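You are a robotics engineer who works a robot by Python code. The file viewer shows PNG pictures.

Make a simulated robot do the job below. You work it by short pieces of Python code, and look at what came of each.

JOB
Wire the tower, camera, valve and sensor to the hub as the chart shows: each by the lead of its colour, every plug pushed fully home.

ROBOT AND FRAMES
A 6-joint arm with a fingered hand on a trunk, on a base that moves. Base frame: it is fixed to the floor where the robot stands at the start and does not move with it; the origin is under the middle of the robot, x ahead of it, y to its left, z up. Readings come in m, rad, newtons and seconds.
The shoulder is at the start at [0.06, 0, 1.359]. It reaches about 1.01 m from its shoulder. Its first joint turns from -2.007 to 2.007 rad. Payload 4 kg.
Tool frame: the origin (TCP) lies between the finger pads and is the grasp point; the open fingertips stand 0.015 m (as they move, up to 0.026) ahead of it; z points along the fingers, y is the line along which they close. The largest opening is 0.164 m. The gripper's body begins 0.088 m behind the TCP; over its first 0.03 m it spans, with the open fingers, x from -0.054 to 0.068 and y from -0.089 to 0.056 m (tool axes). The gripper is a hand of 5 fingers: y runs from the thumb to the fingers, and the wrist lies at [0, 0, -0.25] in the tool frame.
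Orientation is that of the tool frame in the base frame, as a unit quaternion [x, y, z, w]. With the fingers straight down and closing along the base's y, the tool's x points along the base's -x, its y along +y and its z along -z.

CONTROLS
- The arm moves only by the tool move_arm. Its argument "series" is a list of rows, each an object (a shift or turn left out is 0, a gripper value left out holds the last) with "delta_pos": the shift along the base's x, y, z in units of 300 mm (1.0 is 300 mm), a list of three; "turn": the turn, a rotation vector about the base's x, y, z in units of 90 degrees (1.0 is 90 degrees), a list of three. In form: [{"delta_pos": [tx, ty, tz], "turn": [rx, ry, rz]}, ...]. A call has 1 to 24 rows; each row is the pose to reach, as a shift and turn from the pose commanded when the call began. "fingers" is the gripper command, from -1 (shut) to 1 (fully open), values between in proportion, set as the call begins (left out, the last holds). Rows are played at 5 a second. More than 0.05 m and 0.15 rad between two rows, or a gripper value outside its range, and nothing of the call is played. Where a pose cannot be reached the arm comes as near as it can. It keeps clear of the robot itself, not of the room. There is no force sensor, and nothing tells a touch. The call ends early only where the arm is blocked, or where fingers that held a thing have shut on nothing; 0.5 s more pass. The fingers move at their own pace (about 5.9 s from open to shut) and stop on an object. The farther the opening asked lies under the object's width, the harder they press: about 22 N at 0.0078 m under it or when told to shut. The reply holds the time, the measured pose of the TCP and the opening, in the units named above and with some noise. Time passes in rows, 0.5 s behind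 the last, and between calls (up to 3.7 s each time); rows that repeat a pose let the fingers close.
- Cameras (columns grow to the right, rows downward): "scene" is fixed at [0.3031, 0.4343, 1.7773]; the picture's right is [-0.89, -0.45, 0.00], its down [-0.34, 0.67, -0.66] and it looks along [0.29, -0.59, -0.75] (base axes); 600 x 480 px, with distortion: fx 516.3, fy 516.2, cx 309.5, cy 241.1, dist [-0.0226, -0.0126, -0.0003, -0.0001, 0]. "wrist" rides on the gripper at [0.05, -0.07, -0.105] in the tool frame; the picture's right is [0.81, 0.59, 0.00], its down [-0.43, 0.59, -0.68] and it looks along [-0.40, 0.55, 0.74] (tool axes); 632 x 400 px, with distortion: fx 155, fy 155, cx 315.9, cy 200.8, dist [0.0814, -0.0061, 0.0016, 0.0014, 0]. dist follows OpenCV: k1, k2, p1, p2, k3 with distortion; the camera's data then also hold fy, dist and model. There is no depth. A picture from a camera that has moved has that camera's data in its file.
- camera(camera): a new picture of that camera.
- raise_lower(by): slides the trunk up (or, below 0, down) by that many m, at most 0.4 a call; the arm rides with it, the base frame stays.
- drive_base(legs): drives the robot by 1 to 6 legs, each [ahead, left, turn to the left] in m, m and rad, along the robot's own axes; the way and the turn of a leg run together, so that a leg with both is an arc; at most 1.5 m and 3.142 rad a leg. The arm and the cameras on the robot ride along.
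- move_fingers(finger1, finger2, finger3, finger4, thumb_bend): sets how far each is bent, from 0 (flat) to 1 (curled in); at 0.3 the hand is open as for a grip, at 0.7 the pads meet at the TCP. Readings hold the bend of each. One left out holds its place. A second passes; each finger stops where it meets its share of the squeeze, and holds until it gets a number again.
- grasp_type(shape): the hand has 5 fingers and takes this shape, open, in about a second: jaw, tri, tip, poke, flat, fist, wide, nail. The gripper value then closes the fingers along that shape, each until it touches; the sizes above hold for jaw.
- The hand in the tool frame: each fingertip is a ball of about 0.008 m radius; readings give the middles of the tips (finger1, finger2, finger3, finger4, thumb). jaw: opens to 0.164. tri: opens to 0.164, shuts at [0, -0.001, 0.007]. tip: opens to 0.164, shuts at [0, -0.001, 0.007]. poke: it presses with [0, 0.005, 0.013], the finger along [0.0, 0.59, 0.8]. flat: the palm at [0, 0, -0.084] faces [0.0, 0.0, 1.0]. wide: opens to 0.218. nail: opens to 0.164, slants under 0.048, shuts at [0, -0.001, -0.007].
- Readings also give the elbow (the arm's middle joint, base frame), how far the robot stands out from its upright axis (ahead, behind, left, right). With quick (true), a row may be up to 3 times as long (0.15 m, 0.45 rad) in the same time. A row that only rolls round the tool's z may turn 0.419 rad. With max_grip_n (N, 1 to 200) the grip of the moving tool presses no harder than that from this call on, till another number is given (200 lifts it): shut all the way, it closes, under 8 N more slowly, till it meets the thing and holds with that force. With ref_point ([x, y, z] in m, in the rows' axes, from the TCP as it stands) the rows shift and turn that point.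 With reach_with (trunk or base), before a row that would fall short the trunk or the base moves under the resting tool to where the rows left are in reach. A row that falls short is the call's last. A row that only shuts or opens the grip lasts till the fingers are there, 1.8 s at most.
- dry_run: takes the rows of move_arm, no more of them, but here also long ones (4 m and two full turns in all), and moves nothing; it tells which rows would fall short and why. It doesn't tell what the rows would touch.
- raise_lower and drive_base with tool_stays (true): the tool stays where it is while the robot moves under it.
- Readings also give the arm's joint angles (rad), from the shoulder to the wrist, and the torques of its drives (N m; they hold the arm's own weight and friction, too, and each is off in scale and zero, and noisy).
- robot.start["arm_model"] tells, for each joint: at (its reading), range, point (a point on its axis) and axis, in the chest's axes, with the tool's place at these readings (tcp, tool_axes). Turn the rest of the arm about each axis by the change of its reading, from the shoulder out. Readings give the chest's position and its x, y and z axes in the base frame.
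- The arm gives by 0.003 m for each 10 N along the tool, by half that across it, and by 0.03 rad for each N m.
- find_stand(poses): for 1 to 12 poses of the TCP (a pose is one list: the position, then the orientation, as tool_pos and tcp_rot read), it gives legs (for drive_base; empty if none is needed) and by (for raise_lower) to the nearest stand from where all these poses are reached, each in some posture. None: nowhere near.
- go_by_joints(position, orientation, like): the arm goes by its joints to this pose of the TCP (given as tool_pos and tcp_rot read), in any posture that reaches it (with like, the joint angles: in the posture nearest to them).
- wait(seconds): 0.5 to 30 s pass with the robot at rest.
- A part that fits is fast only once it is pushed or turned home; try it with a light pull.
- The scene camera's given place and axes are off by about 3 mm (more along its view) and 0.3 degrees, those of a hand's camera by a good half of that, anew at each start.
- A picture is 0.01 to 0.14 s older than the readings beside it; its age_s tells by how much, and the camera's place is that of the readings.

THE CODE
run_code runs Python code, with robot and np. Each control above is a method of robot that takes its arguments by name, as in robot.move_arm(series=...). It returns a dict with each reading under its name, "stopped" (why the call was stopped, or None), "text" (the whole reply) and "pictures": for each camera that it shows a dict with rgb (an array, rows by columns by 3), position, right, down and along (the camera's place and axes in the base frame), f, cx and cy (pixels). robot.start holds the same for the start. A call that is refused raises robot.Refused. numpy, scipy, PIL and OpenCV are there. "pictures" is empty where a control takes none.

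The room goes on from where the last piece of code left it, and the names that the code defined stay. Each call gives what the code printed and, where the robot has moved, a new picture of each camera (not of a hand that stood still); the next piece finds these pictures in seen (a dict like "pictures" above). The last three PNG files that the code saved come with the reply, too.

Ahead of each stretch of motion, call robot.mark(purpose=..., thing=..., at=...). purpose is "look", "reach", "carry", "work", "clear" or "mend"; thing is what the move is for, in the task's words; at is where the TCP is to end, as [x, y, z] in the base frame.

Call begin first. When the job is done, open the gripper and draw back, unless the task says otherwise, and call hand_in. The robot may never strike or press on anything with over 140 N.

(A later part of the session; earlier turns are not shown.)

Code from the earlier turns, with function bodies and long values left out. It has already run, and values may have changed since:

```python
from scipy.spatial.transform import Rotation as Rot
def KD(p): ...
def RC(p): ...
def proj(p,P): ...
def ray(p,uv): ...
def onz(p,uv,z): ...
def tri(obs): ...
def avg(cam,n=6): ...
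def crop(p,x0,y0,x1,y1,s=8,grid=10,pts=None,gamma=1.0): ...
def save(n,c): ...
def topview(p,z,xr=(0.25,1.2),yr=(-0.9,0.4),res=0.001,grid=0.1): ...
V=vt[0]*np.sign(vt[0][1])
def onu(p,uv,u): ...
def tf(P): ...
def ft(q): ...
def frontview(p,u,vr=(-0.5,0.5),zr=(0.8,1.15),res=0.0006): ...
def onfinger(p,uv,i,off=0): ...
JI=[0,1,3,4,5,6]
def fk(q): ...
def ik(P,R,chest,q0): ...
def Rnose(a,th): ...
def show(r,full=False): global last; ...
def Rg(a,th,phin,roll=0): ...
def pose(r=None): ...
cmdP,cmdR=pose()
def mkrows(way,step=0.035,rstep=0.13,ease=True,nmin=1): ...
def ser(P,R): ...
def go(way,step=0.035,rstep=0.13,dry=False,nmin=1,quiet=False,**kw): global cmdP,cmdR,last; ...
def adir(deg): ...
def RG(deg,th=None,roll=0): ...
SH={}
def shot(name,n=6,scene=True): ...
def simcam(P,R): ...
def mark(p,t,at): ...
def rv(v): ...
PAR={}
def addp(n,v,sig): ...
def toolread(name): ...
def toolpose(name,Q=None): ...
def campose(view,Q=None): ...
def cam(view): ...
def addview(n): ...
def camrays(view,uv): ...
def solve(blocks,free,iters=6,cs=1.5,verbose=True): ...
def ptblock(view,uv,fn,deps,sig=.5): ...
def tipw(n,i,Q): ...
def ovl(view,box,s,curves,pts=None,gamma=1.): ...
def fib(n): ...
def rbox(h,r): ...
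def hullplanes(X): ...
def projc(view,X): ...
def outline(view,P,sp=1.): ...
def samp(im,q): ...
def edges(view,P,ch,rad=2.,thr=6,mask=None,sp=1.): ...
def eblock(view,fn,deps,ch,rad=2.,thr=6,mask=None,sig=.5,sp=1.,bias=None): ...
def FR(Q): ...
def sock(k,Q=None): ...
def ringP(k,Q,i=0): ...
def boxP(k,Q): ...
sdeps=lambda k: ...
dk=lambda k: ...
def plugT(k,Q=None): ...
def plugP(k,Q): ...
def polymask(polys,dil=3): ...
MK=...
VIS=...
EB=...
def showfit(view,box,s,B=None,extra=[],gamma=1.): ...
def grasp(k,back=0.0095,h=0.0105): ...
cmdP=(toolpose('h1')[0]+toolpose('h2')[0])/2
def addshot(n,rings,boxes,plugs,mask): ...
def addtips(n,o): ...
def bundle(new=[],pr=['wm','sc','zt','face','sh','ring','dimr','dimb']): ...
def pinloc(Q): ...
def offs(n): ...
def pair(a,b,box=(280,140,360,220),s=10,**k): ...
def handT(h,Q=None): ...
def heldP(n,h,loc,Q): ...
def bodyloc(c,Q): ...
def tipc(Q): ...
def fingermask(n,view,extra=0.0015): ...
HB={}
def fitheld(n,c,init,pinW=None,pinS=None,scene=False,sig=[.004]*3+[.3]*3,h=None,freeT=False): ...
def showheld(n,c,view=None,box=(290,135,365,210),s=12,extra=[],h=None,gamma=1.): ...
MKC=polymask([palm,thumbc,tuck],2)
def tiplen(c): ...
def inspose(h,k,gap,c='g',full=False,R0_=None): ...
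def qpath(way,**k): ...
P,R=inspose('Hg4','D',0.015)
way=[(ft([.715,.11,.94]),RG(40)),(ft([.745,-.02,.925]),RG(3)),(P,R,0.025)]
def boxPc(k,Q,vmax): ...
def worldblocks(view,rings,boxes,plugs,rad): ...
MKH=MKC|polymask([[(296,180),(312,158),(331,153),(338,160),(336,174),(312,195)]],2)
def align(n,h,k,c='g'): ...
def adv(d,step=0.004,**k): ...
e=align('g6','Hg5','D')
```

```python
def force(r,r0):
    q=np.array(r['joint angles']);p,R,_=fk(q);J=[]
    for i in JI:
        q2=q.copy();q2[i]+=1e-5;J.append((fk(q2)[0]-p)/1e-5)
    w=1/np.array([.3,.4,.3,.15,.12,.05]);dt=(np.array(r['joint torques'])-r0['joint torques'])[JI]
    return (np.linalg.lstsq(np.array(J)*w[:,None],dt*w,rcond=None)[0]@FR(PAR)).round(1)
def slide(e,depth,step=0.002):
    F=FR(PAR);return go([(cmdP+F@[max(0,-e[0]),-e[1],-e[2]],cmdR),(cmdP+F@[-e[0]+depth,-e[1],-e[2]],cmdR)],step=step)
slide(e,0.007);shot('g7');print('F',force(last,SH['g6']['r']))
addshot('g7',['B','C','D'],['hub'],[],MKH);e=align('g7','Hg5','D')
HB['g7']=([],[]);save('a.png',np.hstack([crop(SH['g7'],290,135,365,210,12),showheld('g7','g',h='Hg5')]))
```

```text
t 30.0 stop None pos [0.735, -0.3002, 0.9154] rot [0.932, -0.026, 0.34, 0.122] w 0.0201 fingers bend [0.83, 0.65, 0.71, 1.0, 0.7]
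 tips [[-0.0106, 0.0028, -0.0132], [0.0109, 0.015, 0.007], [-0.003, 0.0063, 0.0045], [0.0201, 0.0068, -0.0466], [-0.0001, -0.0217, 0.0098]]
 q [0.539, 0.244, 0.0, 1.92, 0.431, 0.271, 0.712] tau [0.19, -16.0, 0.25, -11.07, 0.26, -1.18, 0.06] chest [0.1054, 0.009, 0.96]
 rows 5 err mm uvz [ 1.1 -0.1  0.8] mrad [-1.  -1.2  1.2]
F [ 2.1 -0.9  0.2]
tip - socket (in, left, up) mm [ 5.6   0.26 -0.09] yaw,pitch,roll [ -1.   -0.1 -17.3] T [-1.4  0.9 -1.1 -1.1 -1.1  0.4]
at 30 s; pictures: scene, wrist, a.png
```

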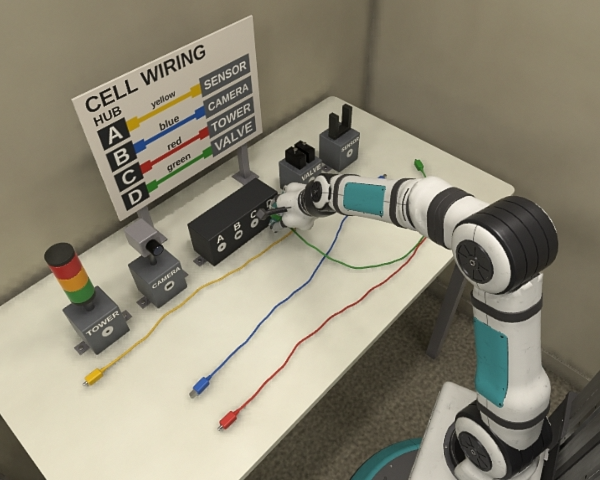

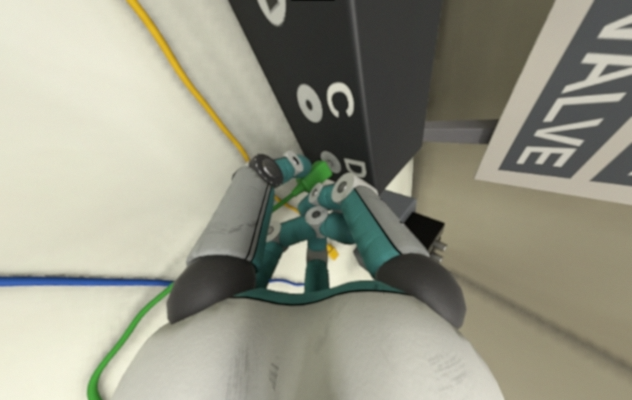

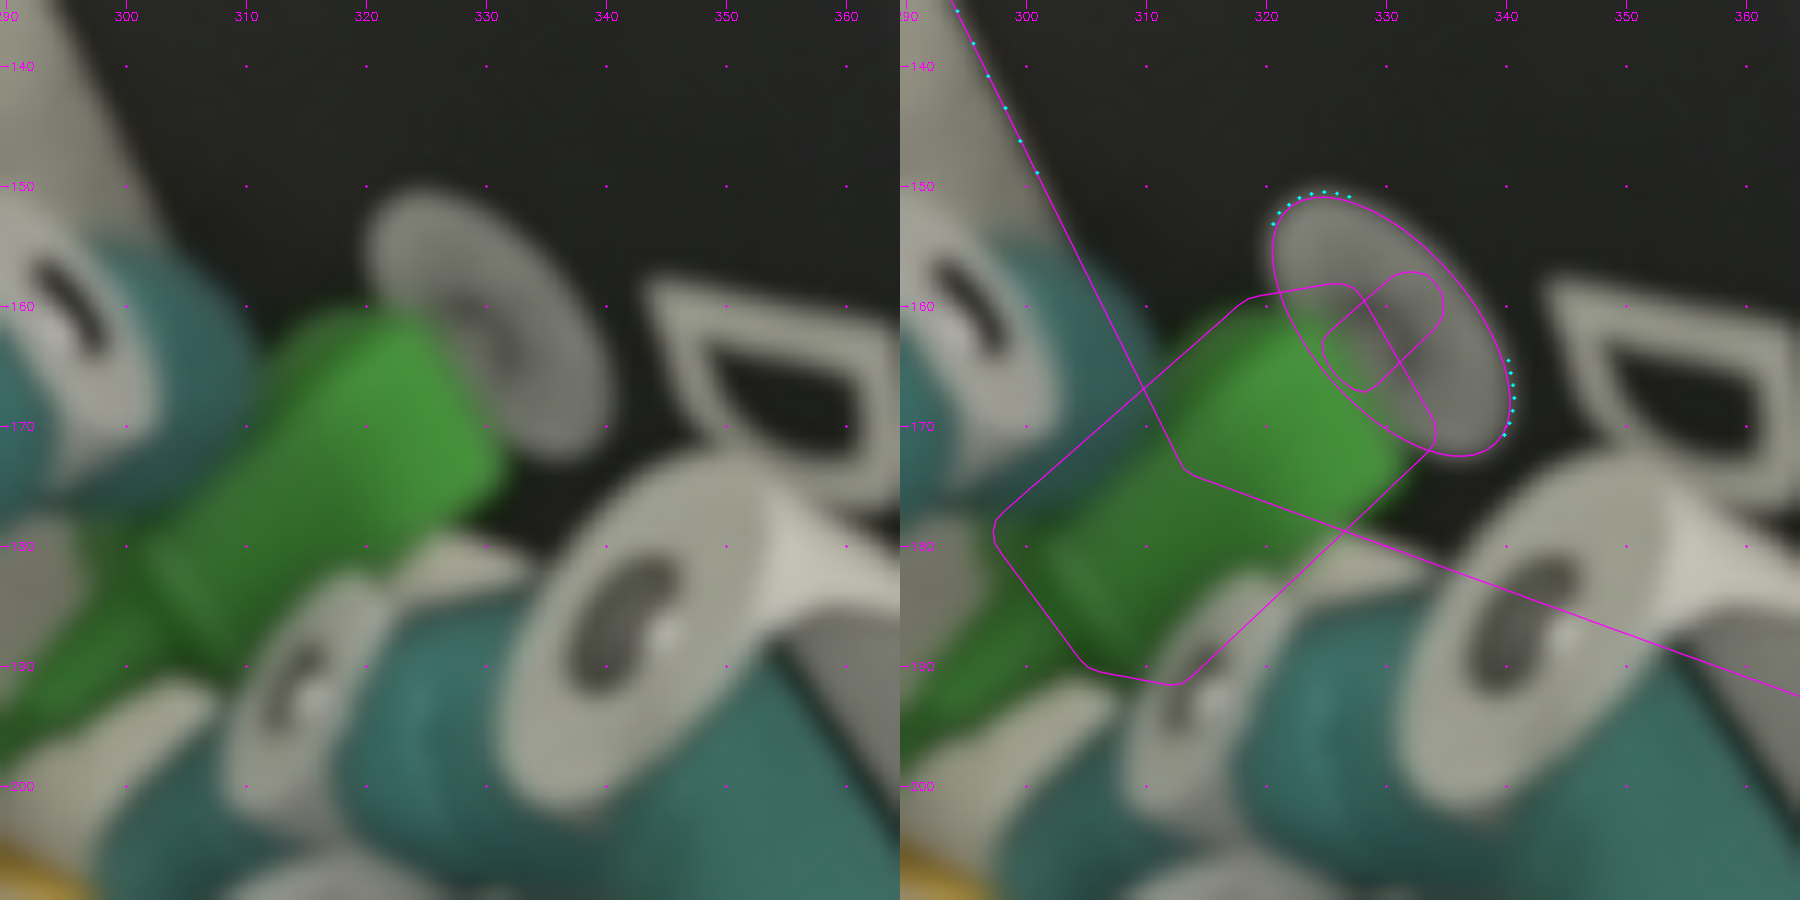

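```python
h0=PAR['Hg5'].copy();h0[0]-=.003
fitheld('g7','g',h0,sig=[.003,.0007,.0007,.05,.05,.05]);e=align('g7','Hg7','D')
save('a.png',np.hstack([crop(SH['g7'],290,135,365,210,12,gamma=.7),showheld('g7','g',gamma=.7)]))
save('b.png',pair('g6','g7',(230,130,380,250),6,gamma=.7))
save('c.png',pair('g6_s','g7_s',(245,185,305,245),14,gamma=.7))
q=np.array(last['joint angles']);p=fk(q)[0]
for i in JI:
    q2=q.copy();q2[i]+=1e-5;print(i,tf((fk(q2)[0]-p)/1e-5).round(3))
```

```text
Hg7 mm [-2.26  6.69  2.81] roll,pitch,yaw [-12.1  -5.2   6. ] sd [0.34 0.35 0.47] [2.  2.1 1.6]
 tips in plug (f1,f2,f3,th) [[-24.5, -12.8, 11.8], [6.4, -20.7, 9.6], [-7.1, -13.8, 2.8], [-5.5, 14.7, 0.7]] res [[0.9]]
tip - socket (in, left, up) mm [2.69 1.65 1.53] yaw,pitch,roll [  1.1  -3.4 -12.1] T [-1.4  0.9 -1.1 -1.1 -1.1  0.4]
0 [-0.138 -0.631  0.   ]
1 [-0.044  0.012 -0.646]
3 [-0.366  0.097 -0.523]
4 [0.031 0.055 0.023]
5 [-0.146  0.143 -0.144]
6 [-0.  0. -0.]
at 30 s; pictures: a.png, b.png, c.png
```

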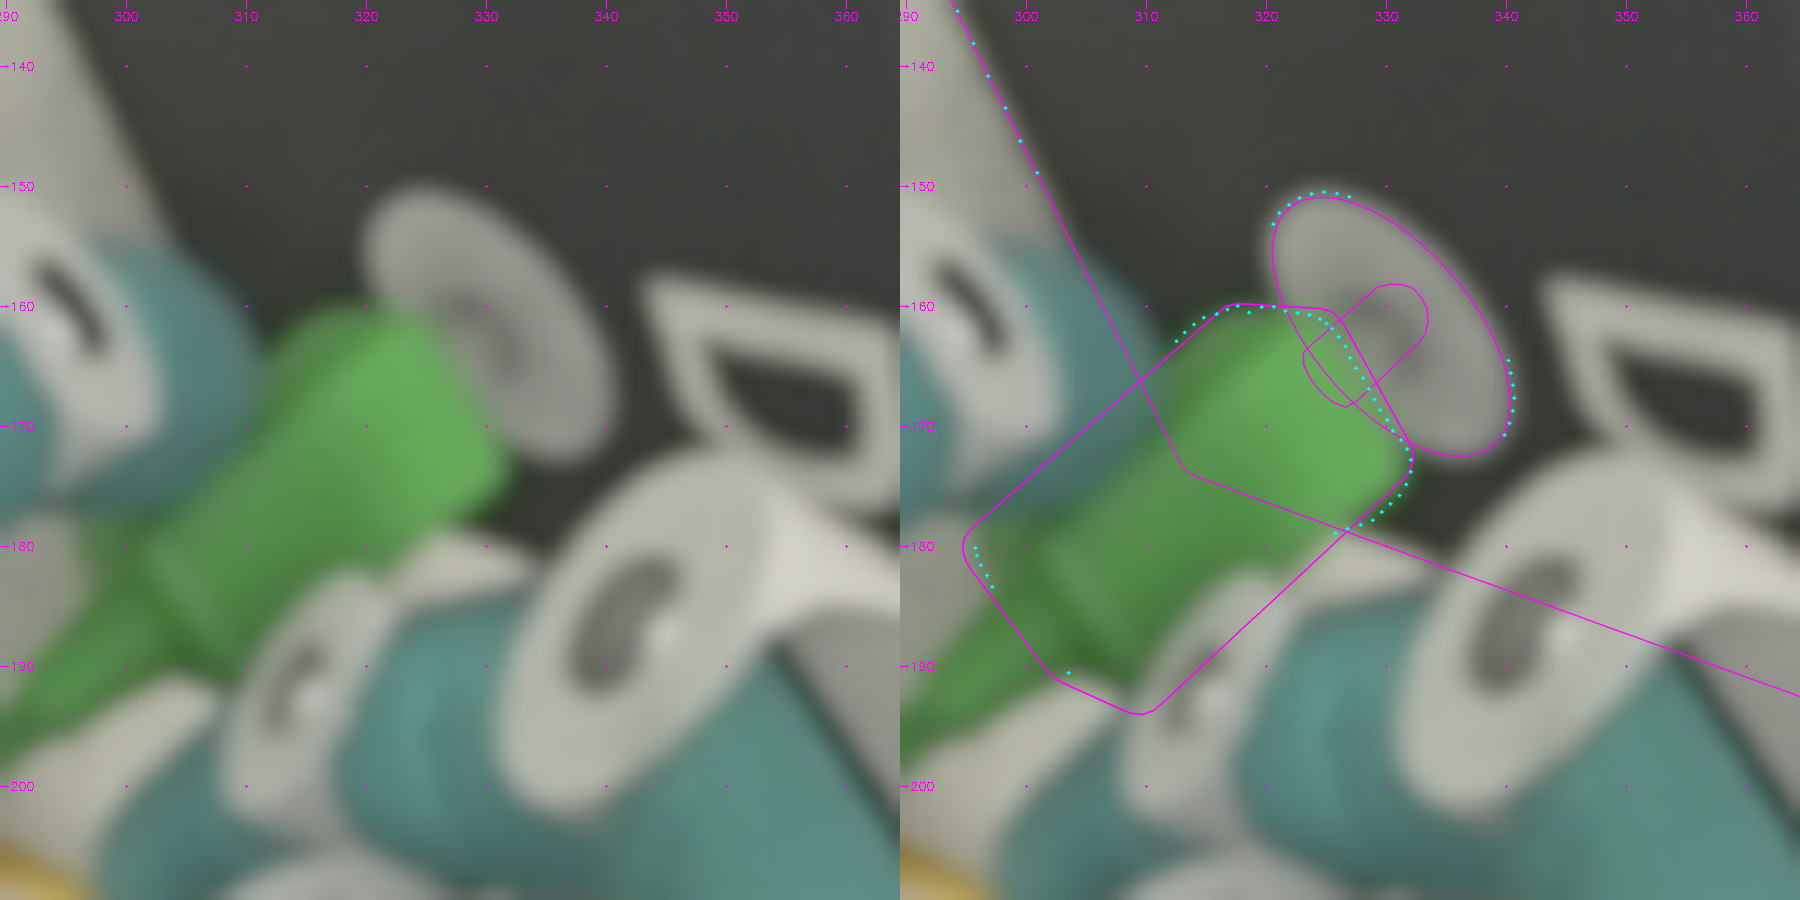

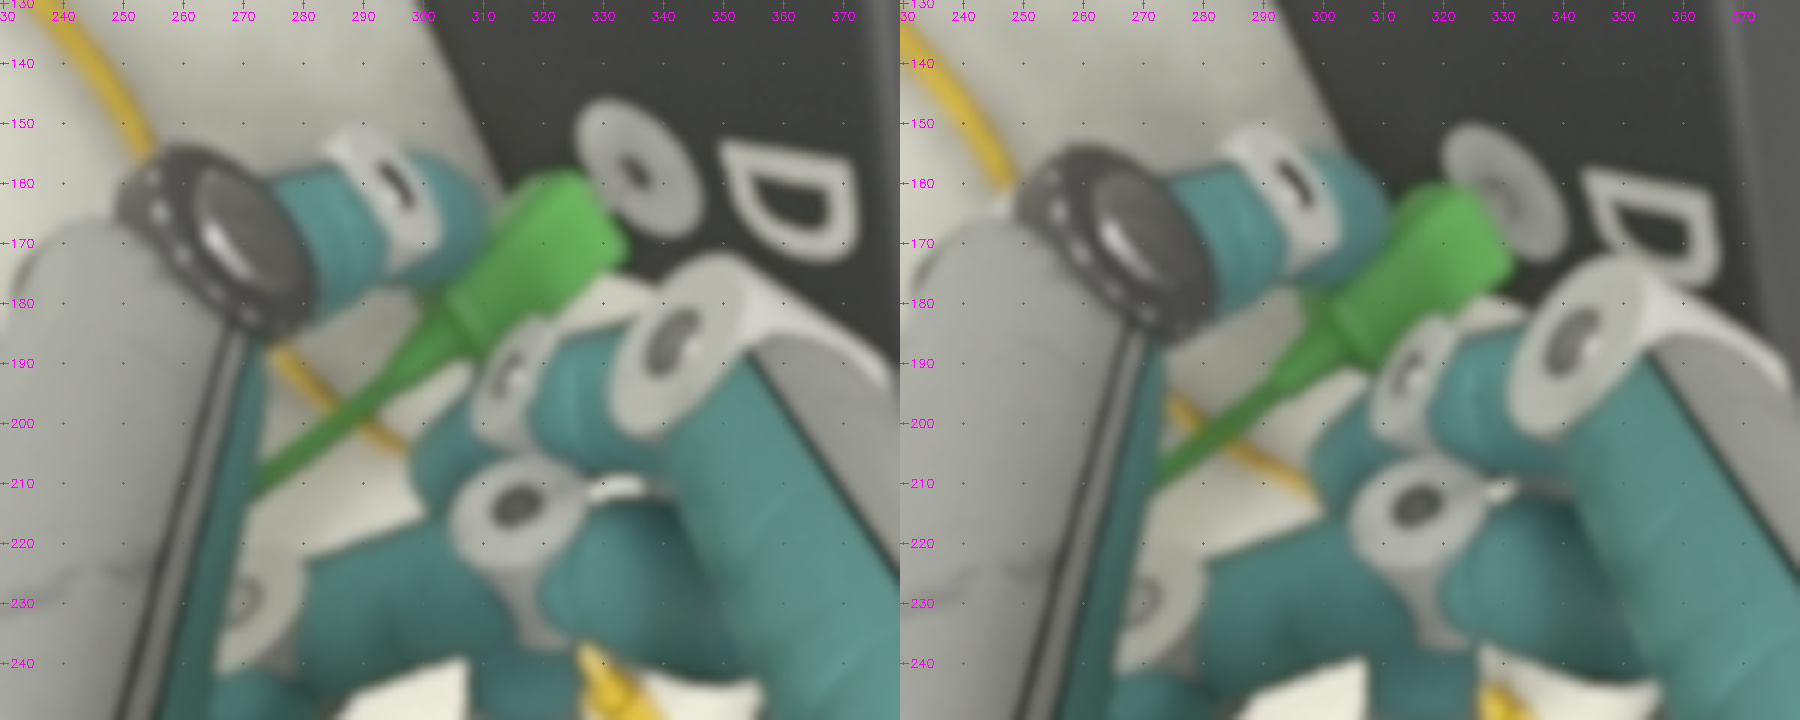

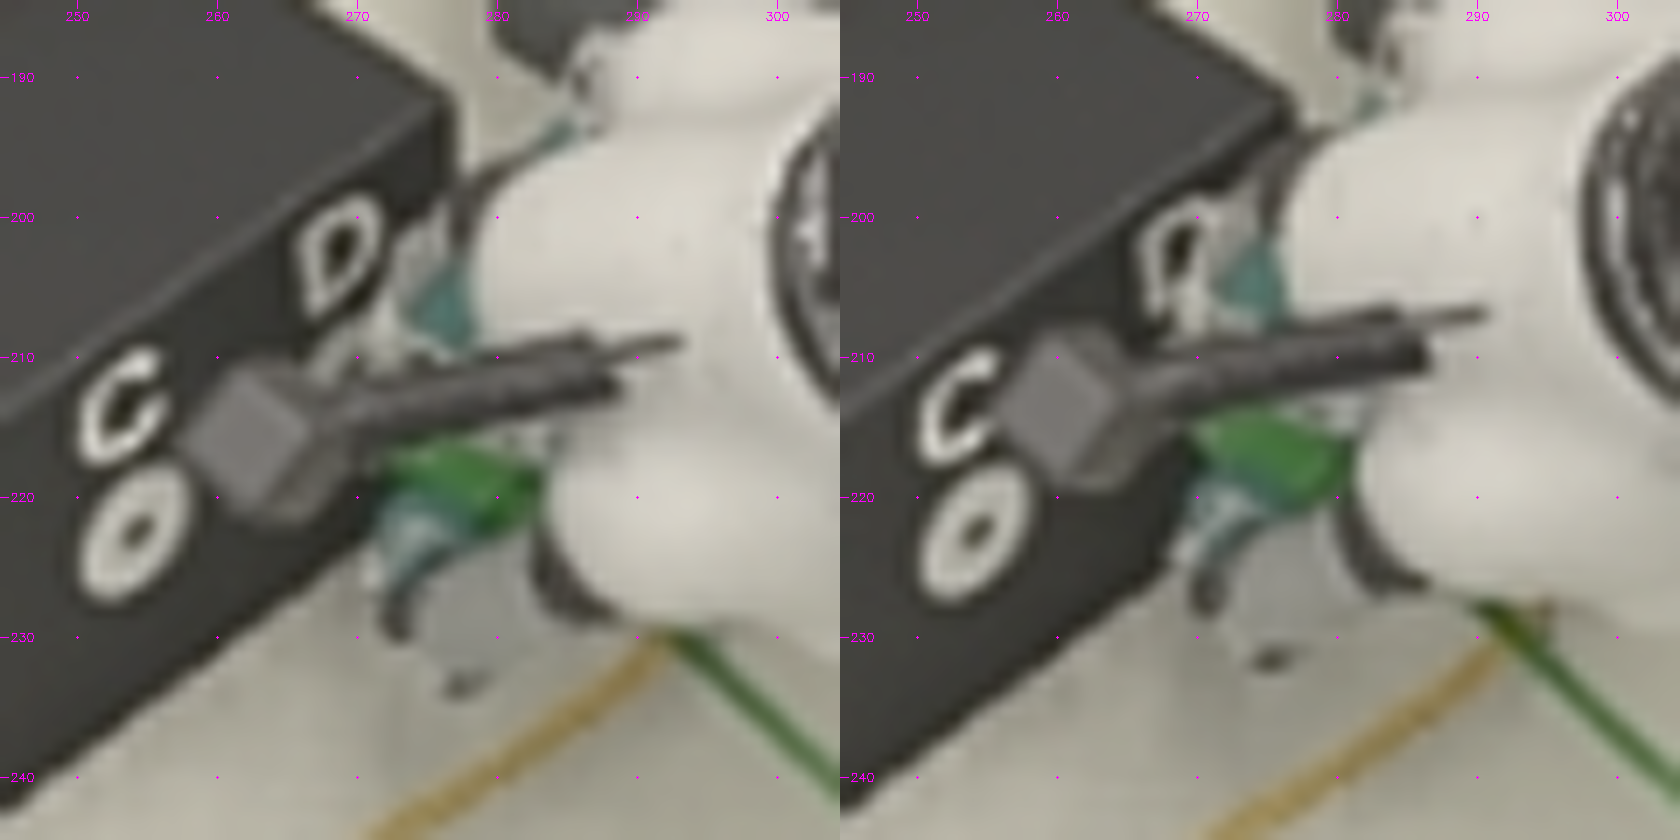

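```python
adv([0.006,0,0],step=0.01);shot('g8');print('F',force(last,SH['g6']['r']))
def addloose(n,rings,boxes,mask):
    addp('T'+n,np.zeros(6),[.0015]*3+[.003]*3);MK[n]=mask
    for rad in(3,2,1.5):
        B=worldblocks(n,rings,boxes,[],rad);solve(B,['T'+n],4,cs=1.,verbose=False)
    return B
MKH2=MKC|polymask([[(296,180),(312,159),(326,158),(334,172),(312,195)]],2)
for n in('g6','g7','g8'):
    EB.pop(n,None);VIS.pop(n,None);addloose(n,['B','C','D'],['hub'],MKH2);e=align(n,'Hg5','D')
save('a.png',pair('g7','g8',(285,135,360,210),12,gamma=.7))
```

```text
t 30.7 stop None pos [0.7409, -0.3008, 0.9143] rot [0.932, -0.026, 0.34, 0.122] w 0.02 fingers bend [0.83, 0.65, 0.71, 1.0, 0.7]
 tips [[-0.0106, 0.0028, -0.0132], [0.0109, 0.015, 0.007], [-0.003, 0.0063, 0.0045], [0.0201, 0.0068, -0.0466], [-0.0001, -0.0217, 0.0098]]
 q [0.536, 0.258, 0.0, 1.899, 0.412, 0.274, 0.733] tau [0.4, -17.31, 0.65, -10.68, 0.26, -1.08, -0.02] chest [0.1055, 0.009, 0.96]
 rows 1 err mm uvz [ 1.   1.  -0.3] mrad [-1.  -1.2  1.2]
F [-1.  -0.7  2.1]
tip - socket (in, left, up) mm [-1.56  0.87 -0.82] yaw,pitch,roll [ -1.   -0.3 -17.3] T [-0.2 -0.5 -0.4 -1.6 -3.  -0.8]
tip - socket (in, left, up) mm [ 5.45  0.25 -0.01] yaw,pitch,roll [ -1.   -0.3 -17.3] T [-1.5  1.  -1.2 -2.1 -4.3 -0.8]
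tip - socket (in, left, up) mm [12.21  0.56  0.38] yaw,pitch,roll [ -0.9  -0.2 -17.3] T [-0.9 -0.1  0.3 -2.  -4.7 -0.6]
at 31 s; pictures: scene, wrist, a.png
```

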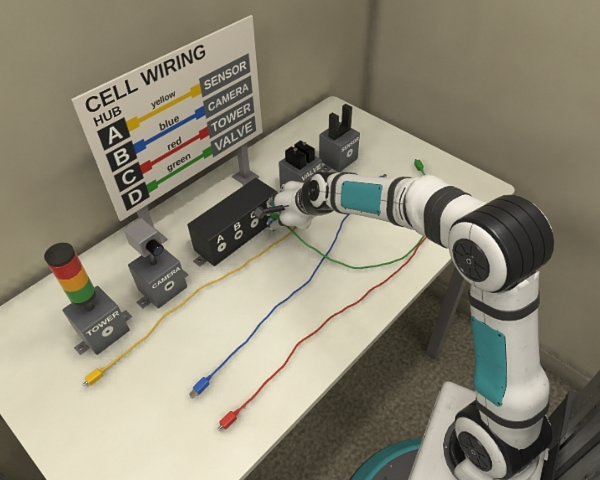

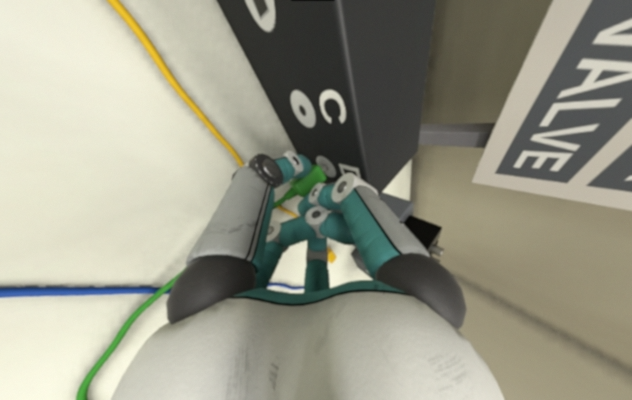

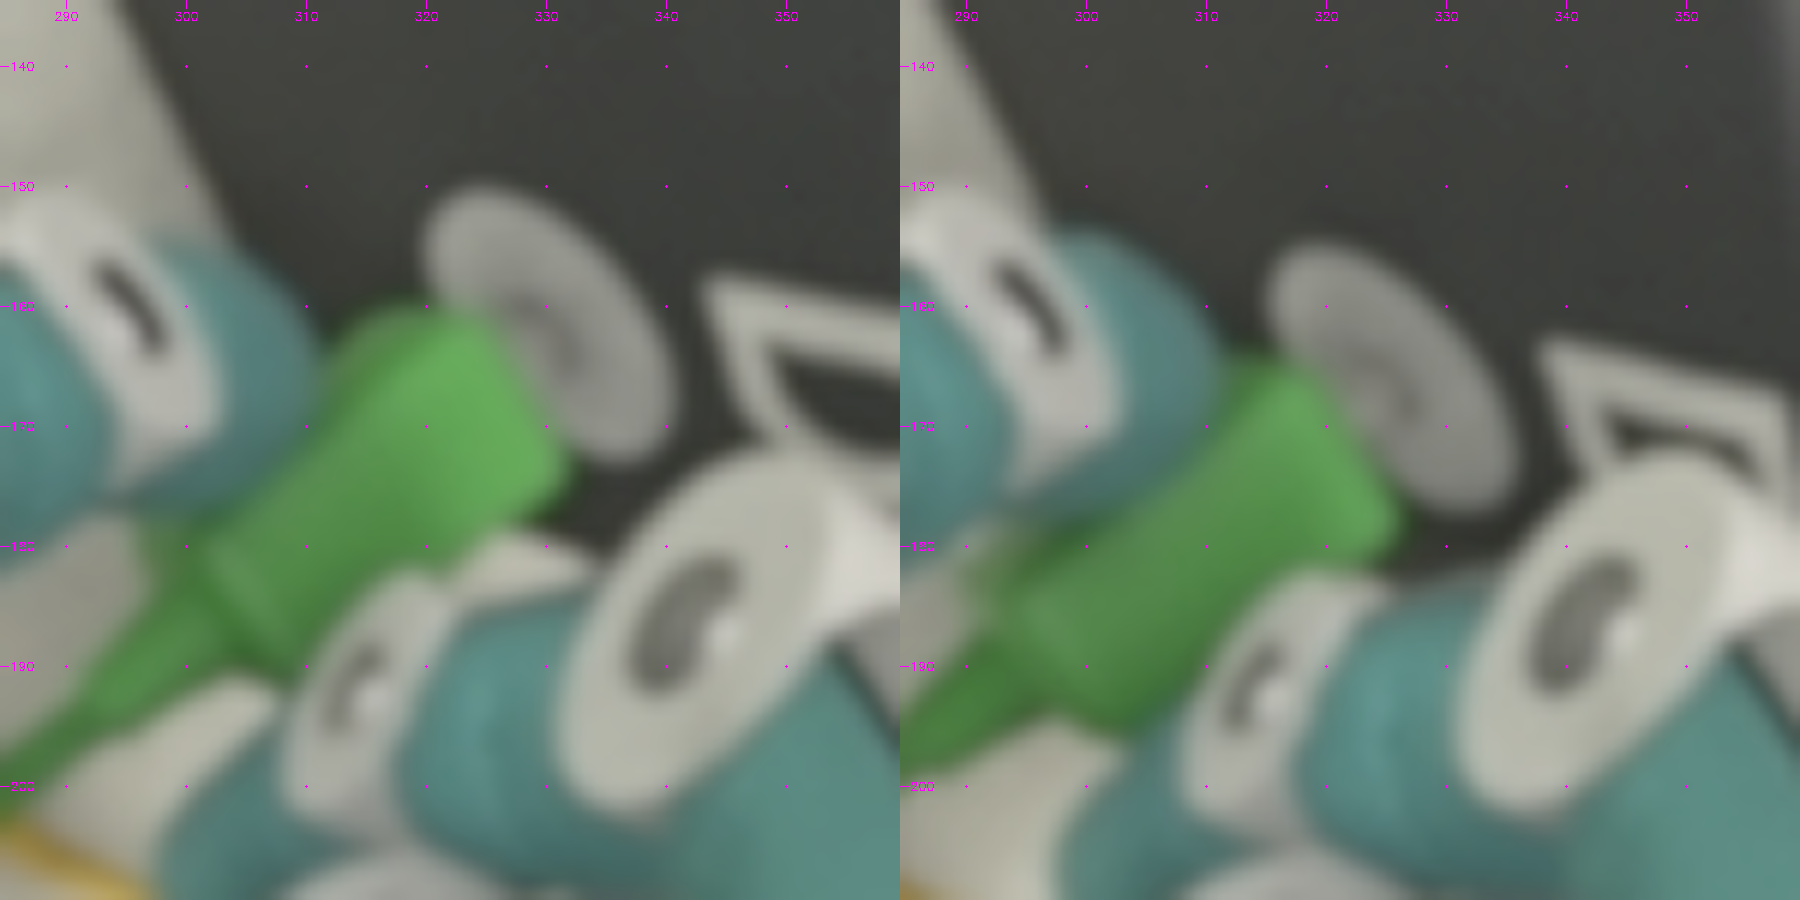

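```python
from scipy.ndimage import gaussian_filter
def deconv(p,box,sig=1.0,it=40,s=16,lo=None,hi=None,g=2.2):
    x0,y0,x1,y1=box;im=(p['rgbf'][y0-10:y1+10,x0-10:x1+10]/255.)**g+1e-3;u=im.copy()
    for i in range(it): u*=gaussian_filter(im/gaussian_filter(u,(sig,sig,0)),(sig,sig,0))
    u=255*np.clip(u,0,1)**(1/g);u=u[10:-10,10:-10]
    lo=u.min() if lo is None else lo;hi=u.max() if hi is None else hi
    full=np.zeros_like(p['rgb']);full[y0:y1,x0:x1]=np.clip((u-lo)/(hi-lo)*255,0,255)
    return crop(full,*box,s,5)
w8=avg('wrist',30)
save('a.png',np.vstack([np.hstack([deconv(SH['g4'],(312,145,347,180)),deconv(SH['g5'],(317,140,352,175)),deconv(SH['g6'],(315,142,350,177))]),np.hstack([deconv(SH['g7'],(312,145,347,180),lo=50,hi=150),deconv(w8,(307,149,342,184),lo=50,hi=150),deconv(SH['g2'],(312,150,347,185))])]))
save('b.png',np.hstack([deconv(SH['w0'],(130,35,165,70)),deconv(SH['w2'],(252,20,287,55)),deconv(SH['g4_s'],(208,308,243,343),sig=.6,it=8)]))
```

```text
at 31 s; pictures: a.png, b.png
```

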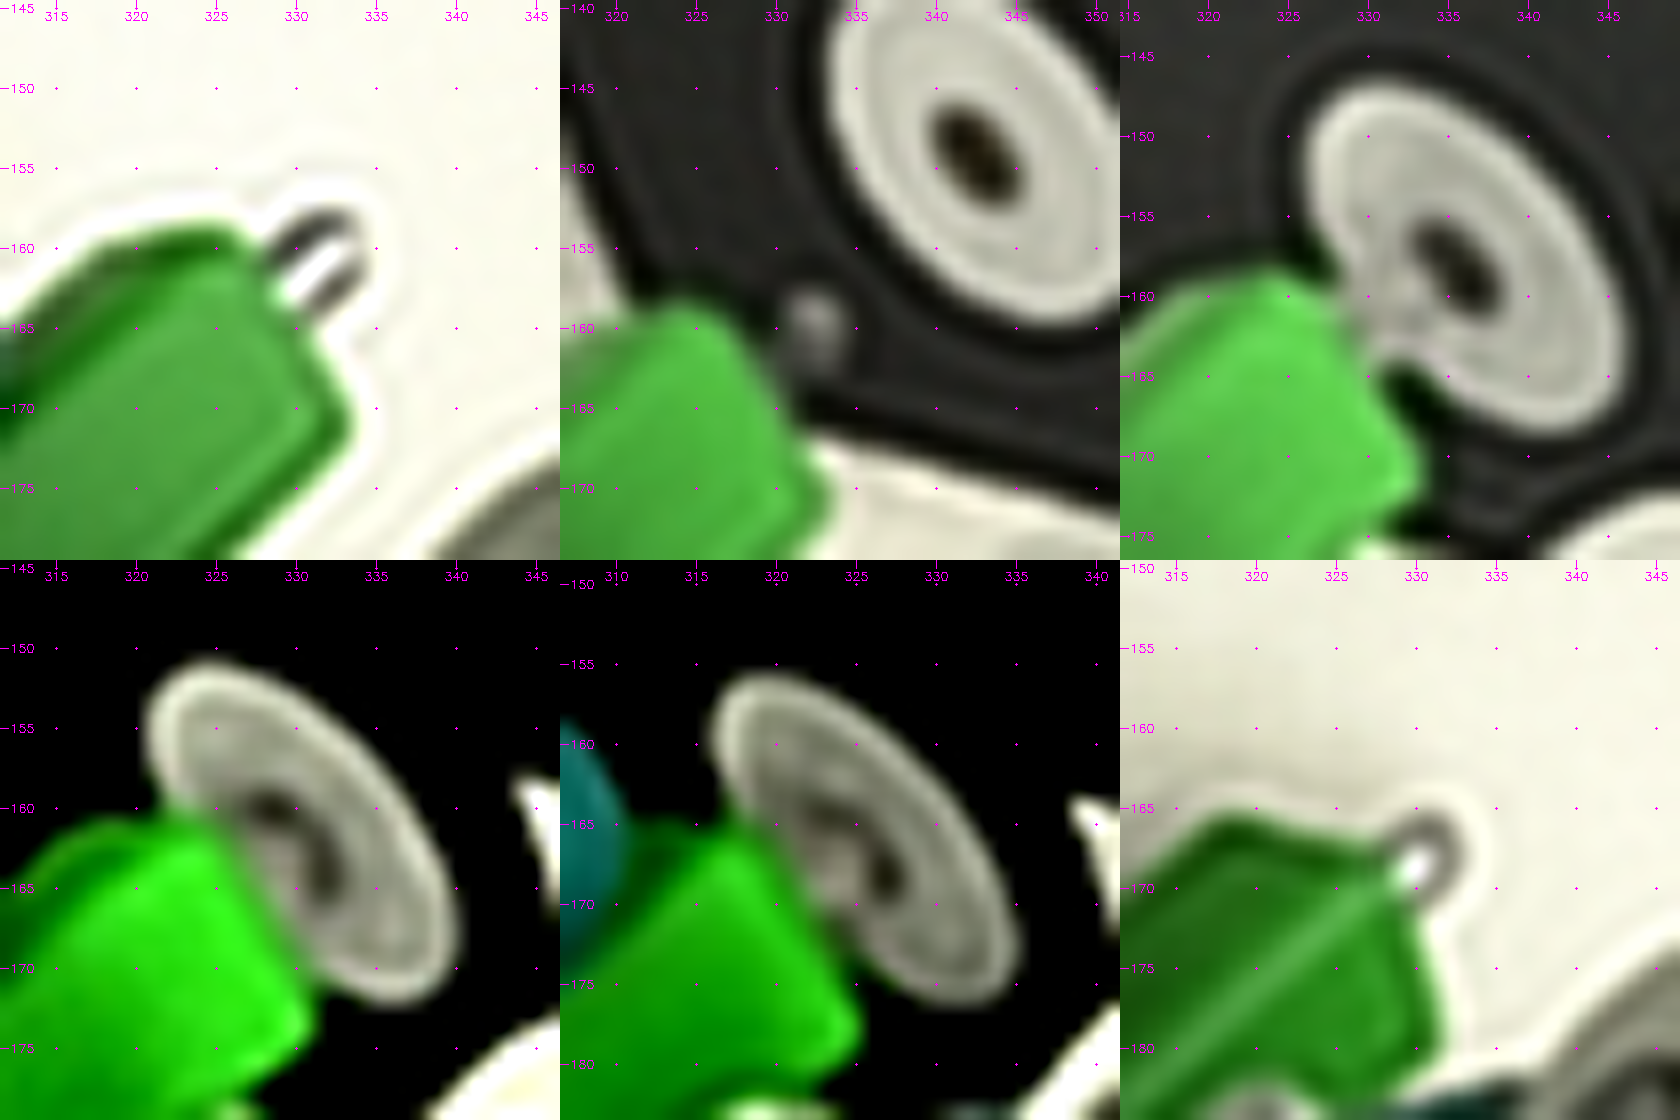

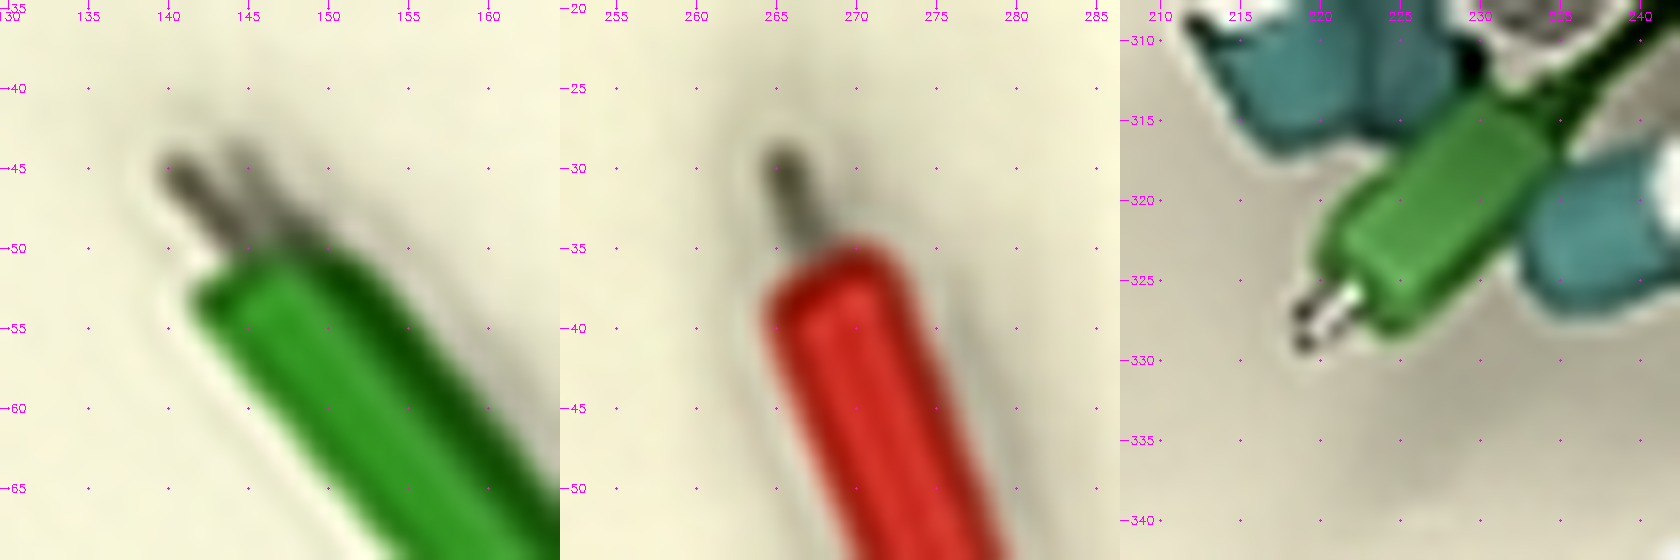

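```python
mark('mend','tighten the pinch on the green plug',cmdP)
show(robot.move_fingers(thumb_bend=0.80));shot('g9');print('F',force(last,SH['g6']['r']))
save('a.png',pair('g8','g9',(230,130,380,250),6,gamma=.7))
```

```text
t 31.6 stop None pos [0.7392, -0.3005, 0.9158] rot [0.932, -0.025, 0.34, 0.121] w 0.0129 fingers bend [0.82, 0.65, 0.64, 1.0, 0.7]
 tips [[-0.0105, 0.004, -0.0136], [0.0109, 0.015, 0.007], [-0.007, 0.0142, 0.01], [0.0201, 0.0068, -0.0466], [-0.0005, -0.0128, 0.0069]]
 q [0.536, 0.257, 0.0, 1.901, 0.421, 0.276, 0.726] tau [1.9, -16.12, 0.54, -11.79, 0.11, -1.35, -0.02] chest [0.1055, 0.0093, 0.96]
F [ 1.4 -3.3  0.8]
at 32 s; pictures: scene, wrist, a.png
```

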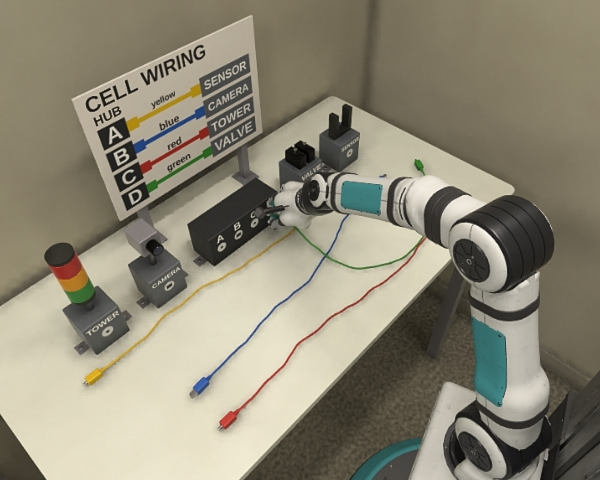

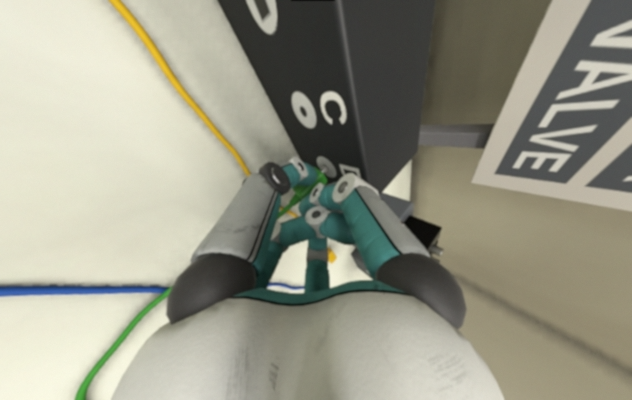

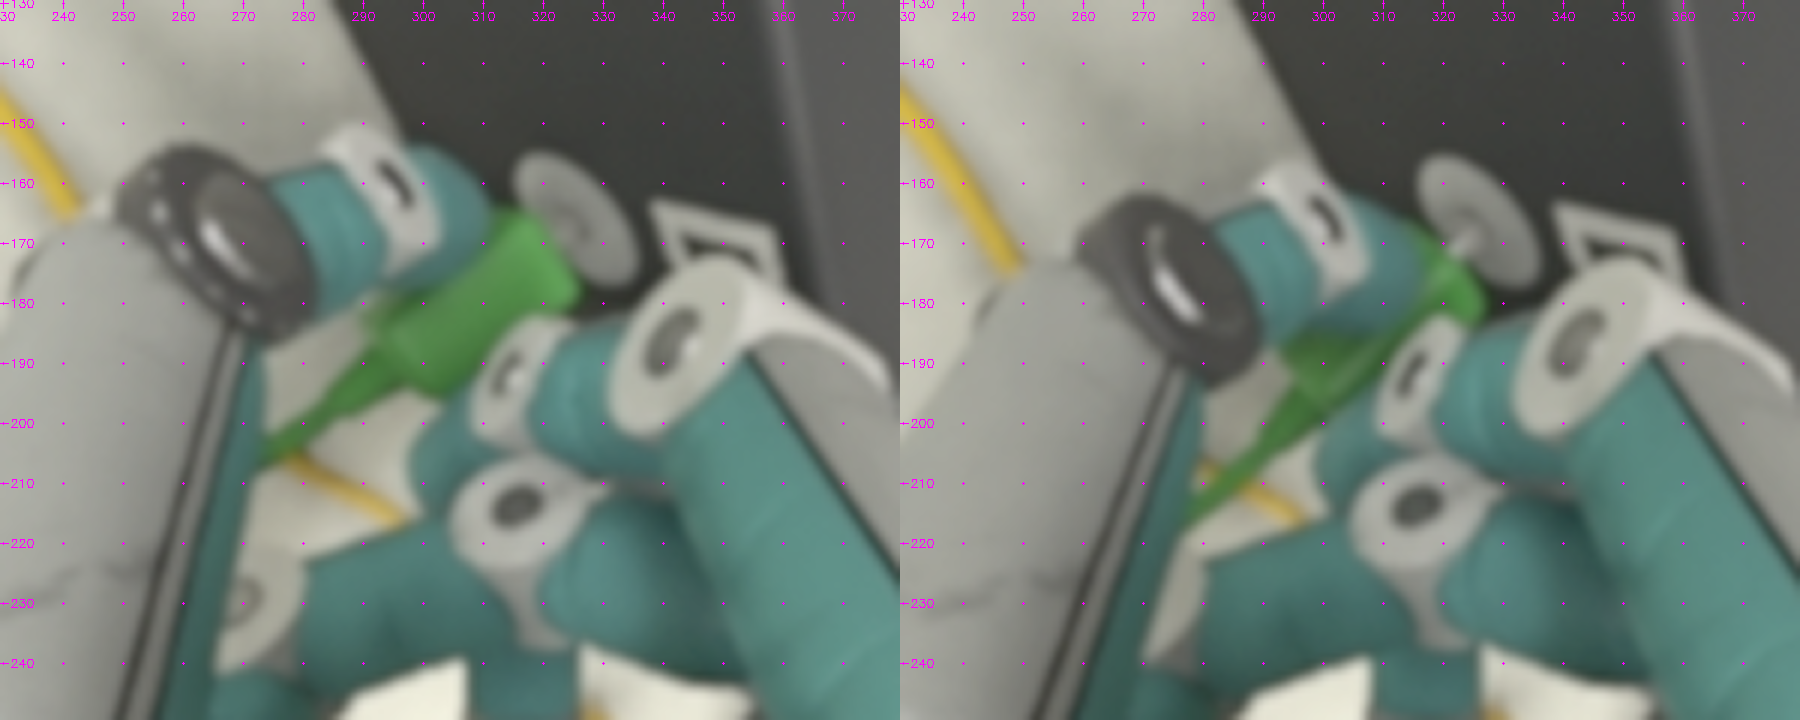

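```python
show(robot.move_fingers(finger3=0.735));shot('g10');print('F',force(last,SH['g6']['r']))
save('a.png',pair('g9','g10',(230,130,380,280),6,gamma=.7));save('b.png',pair('g9_s','g10_s',(245,185,305,245),14,gamma=.7))
```

```text
t 32.5 stop None pos [0.7391, -0.3004, 0.9155] rot [0.932, -0.026, 0.34, 0.122] w 0.0122 fingers bend [0.82, 0.65, 0.64, 1.0, 0.7]
 tips [[-0.0105, 0.004, -0.0136], [0.0109, 0.015, 0.007], [-0.0067, 0.0154, 0.0097], [0.0201, 0.0068, -0.0466], [0.0002, -0.0126, 0.0068]]
 q [0.536, 0.257, 0.0, 1.901, 0.421, 0.278, 0.726] tau [1.67, -16.98, 0.54, -11.83, 0.12, -1.55, 0.05] chest [0.1055, 0.0093, 0.96]
F [ 1.2 -3.   1.8]
at 33 s; pictures: scene, wrist, a.png, b.png
```

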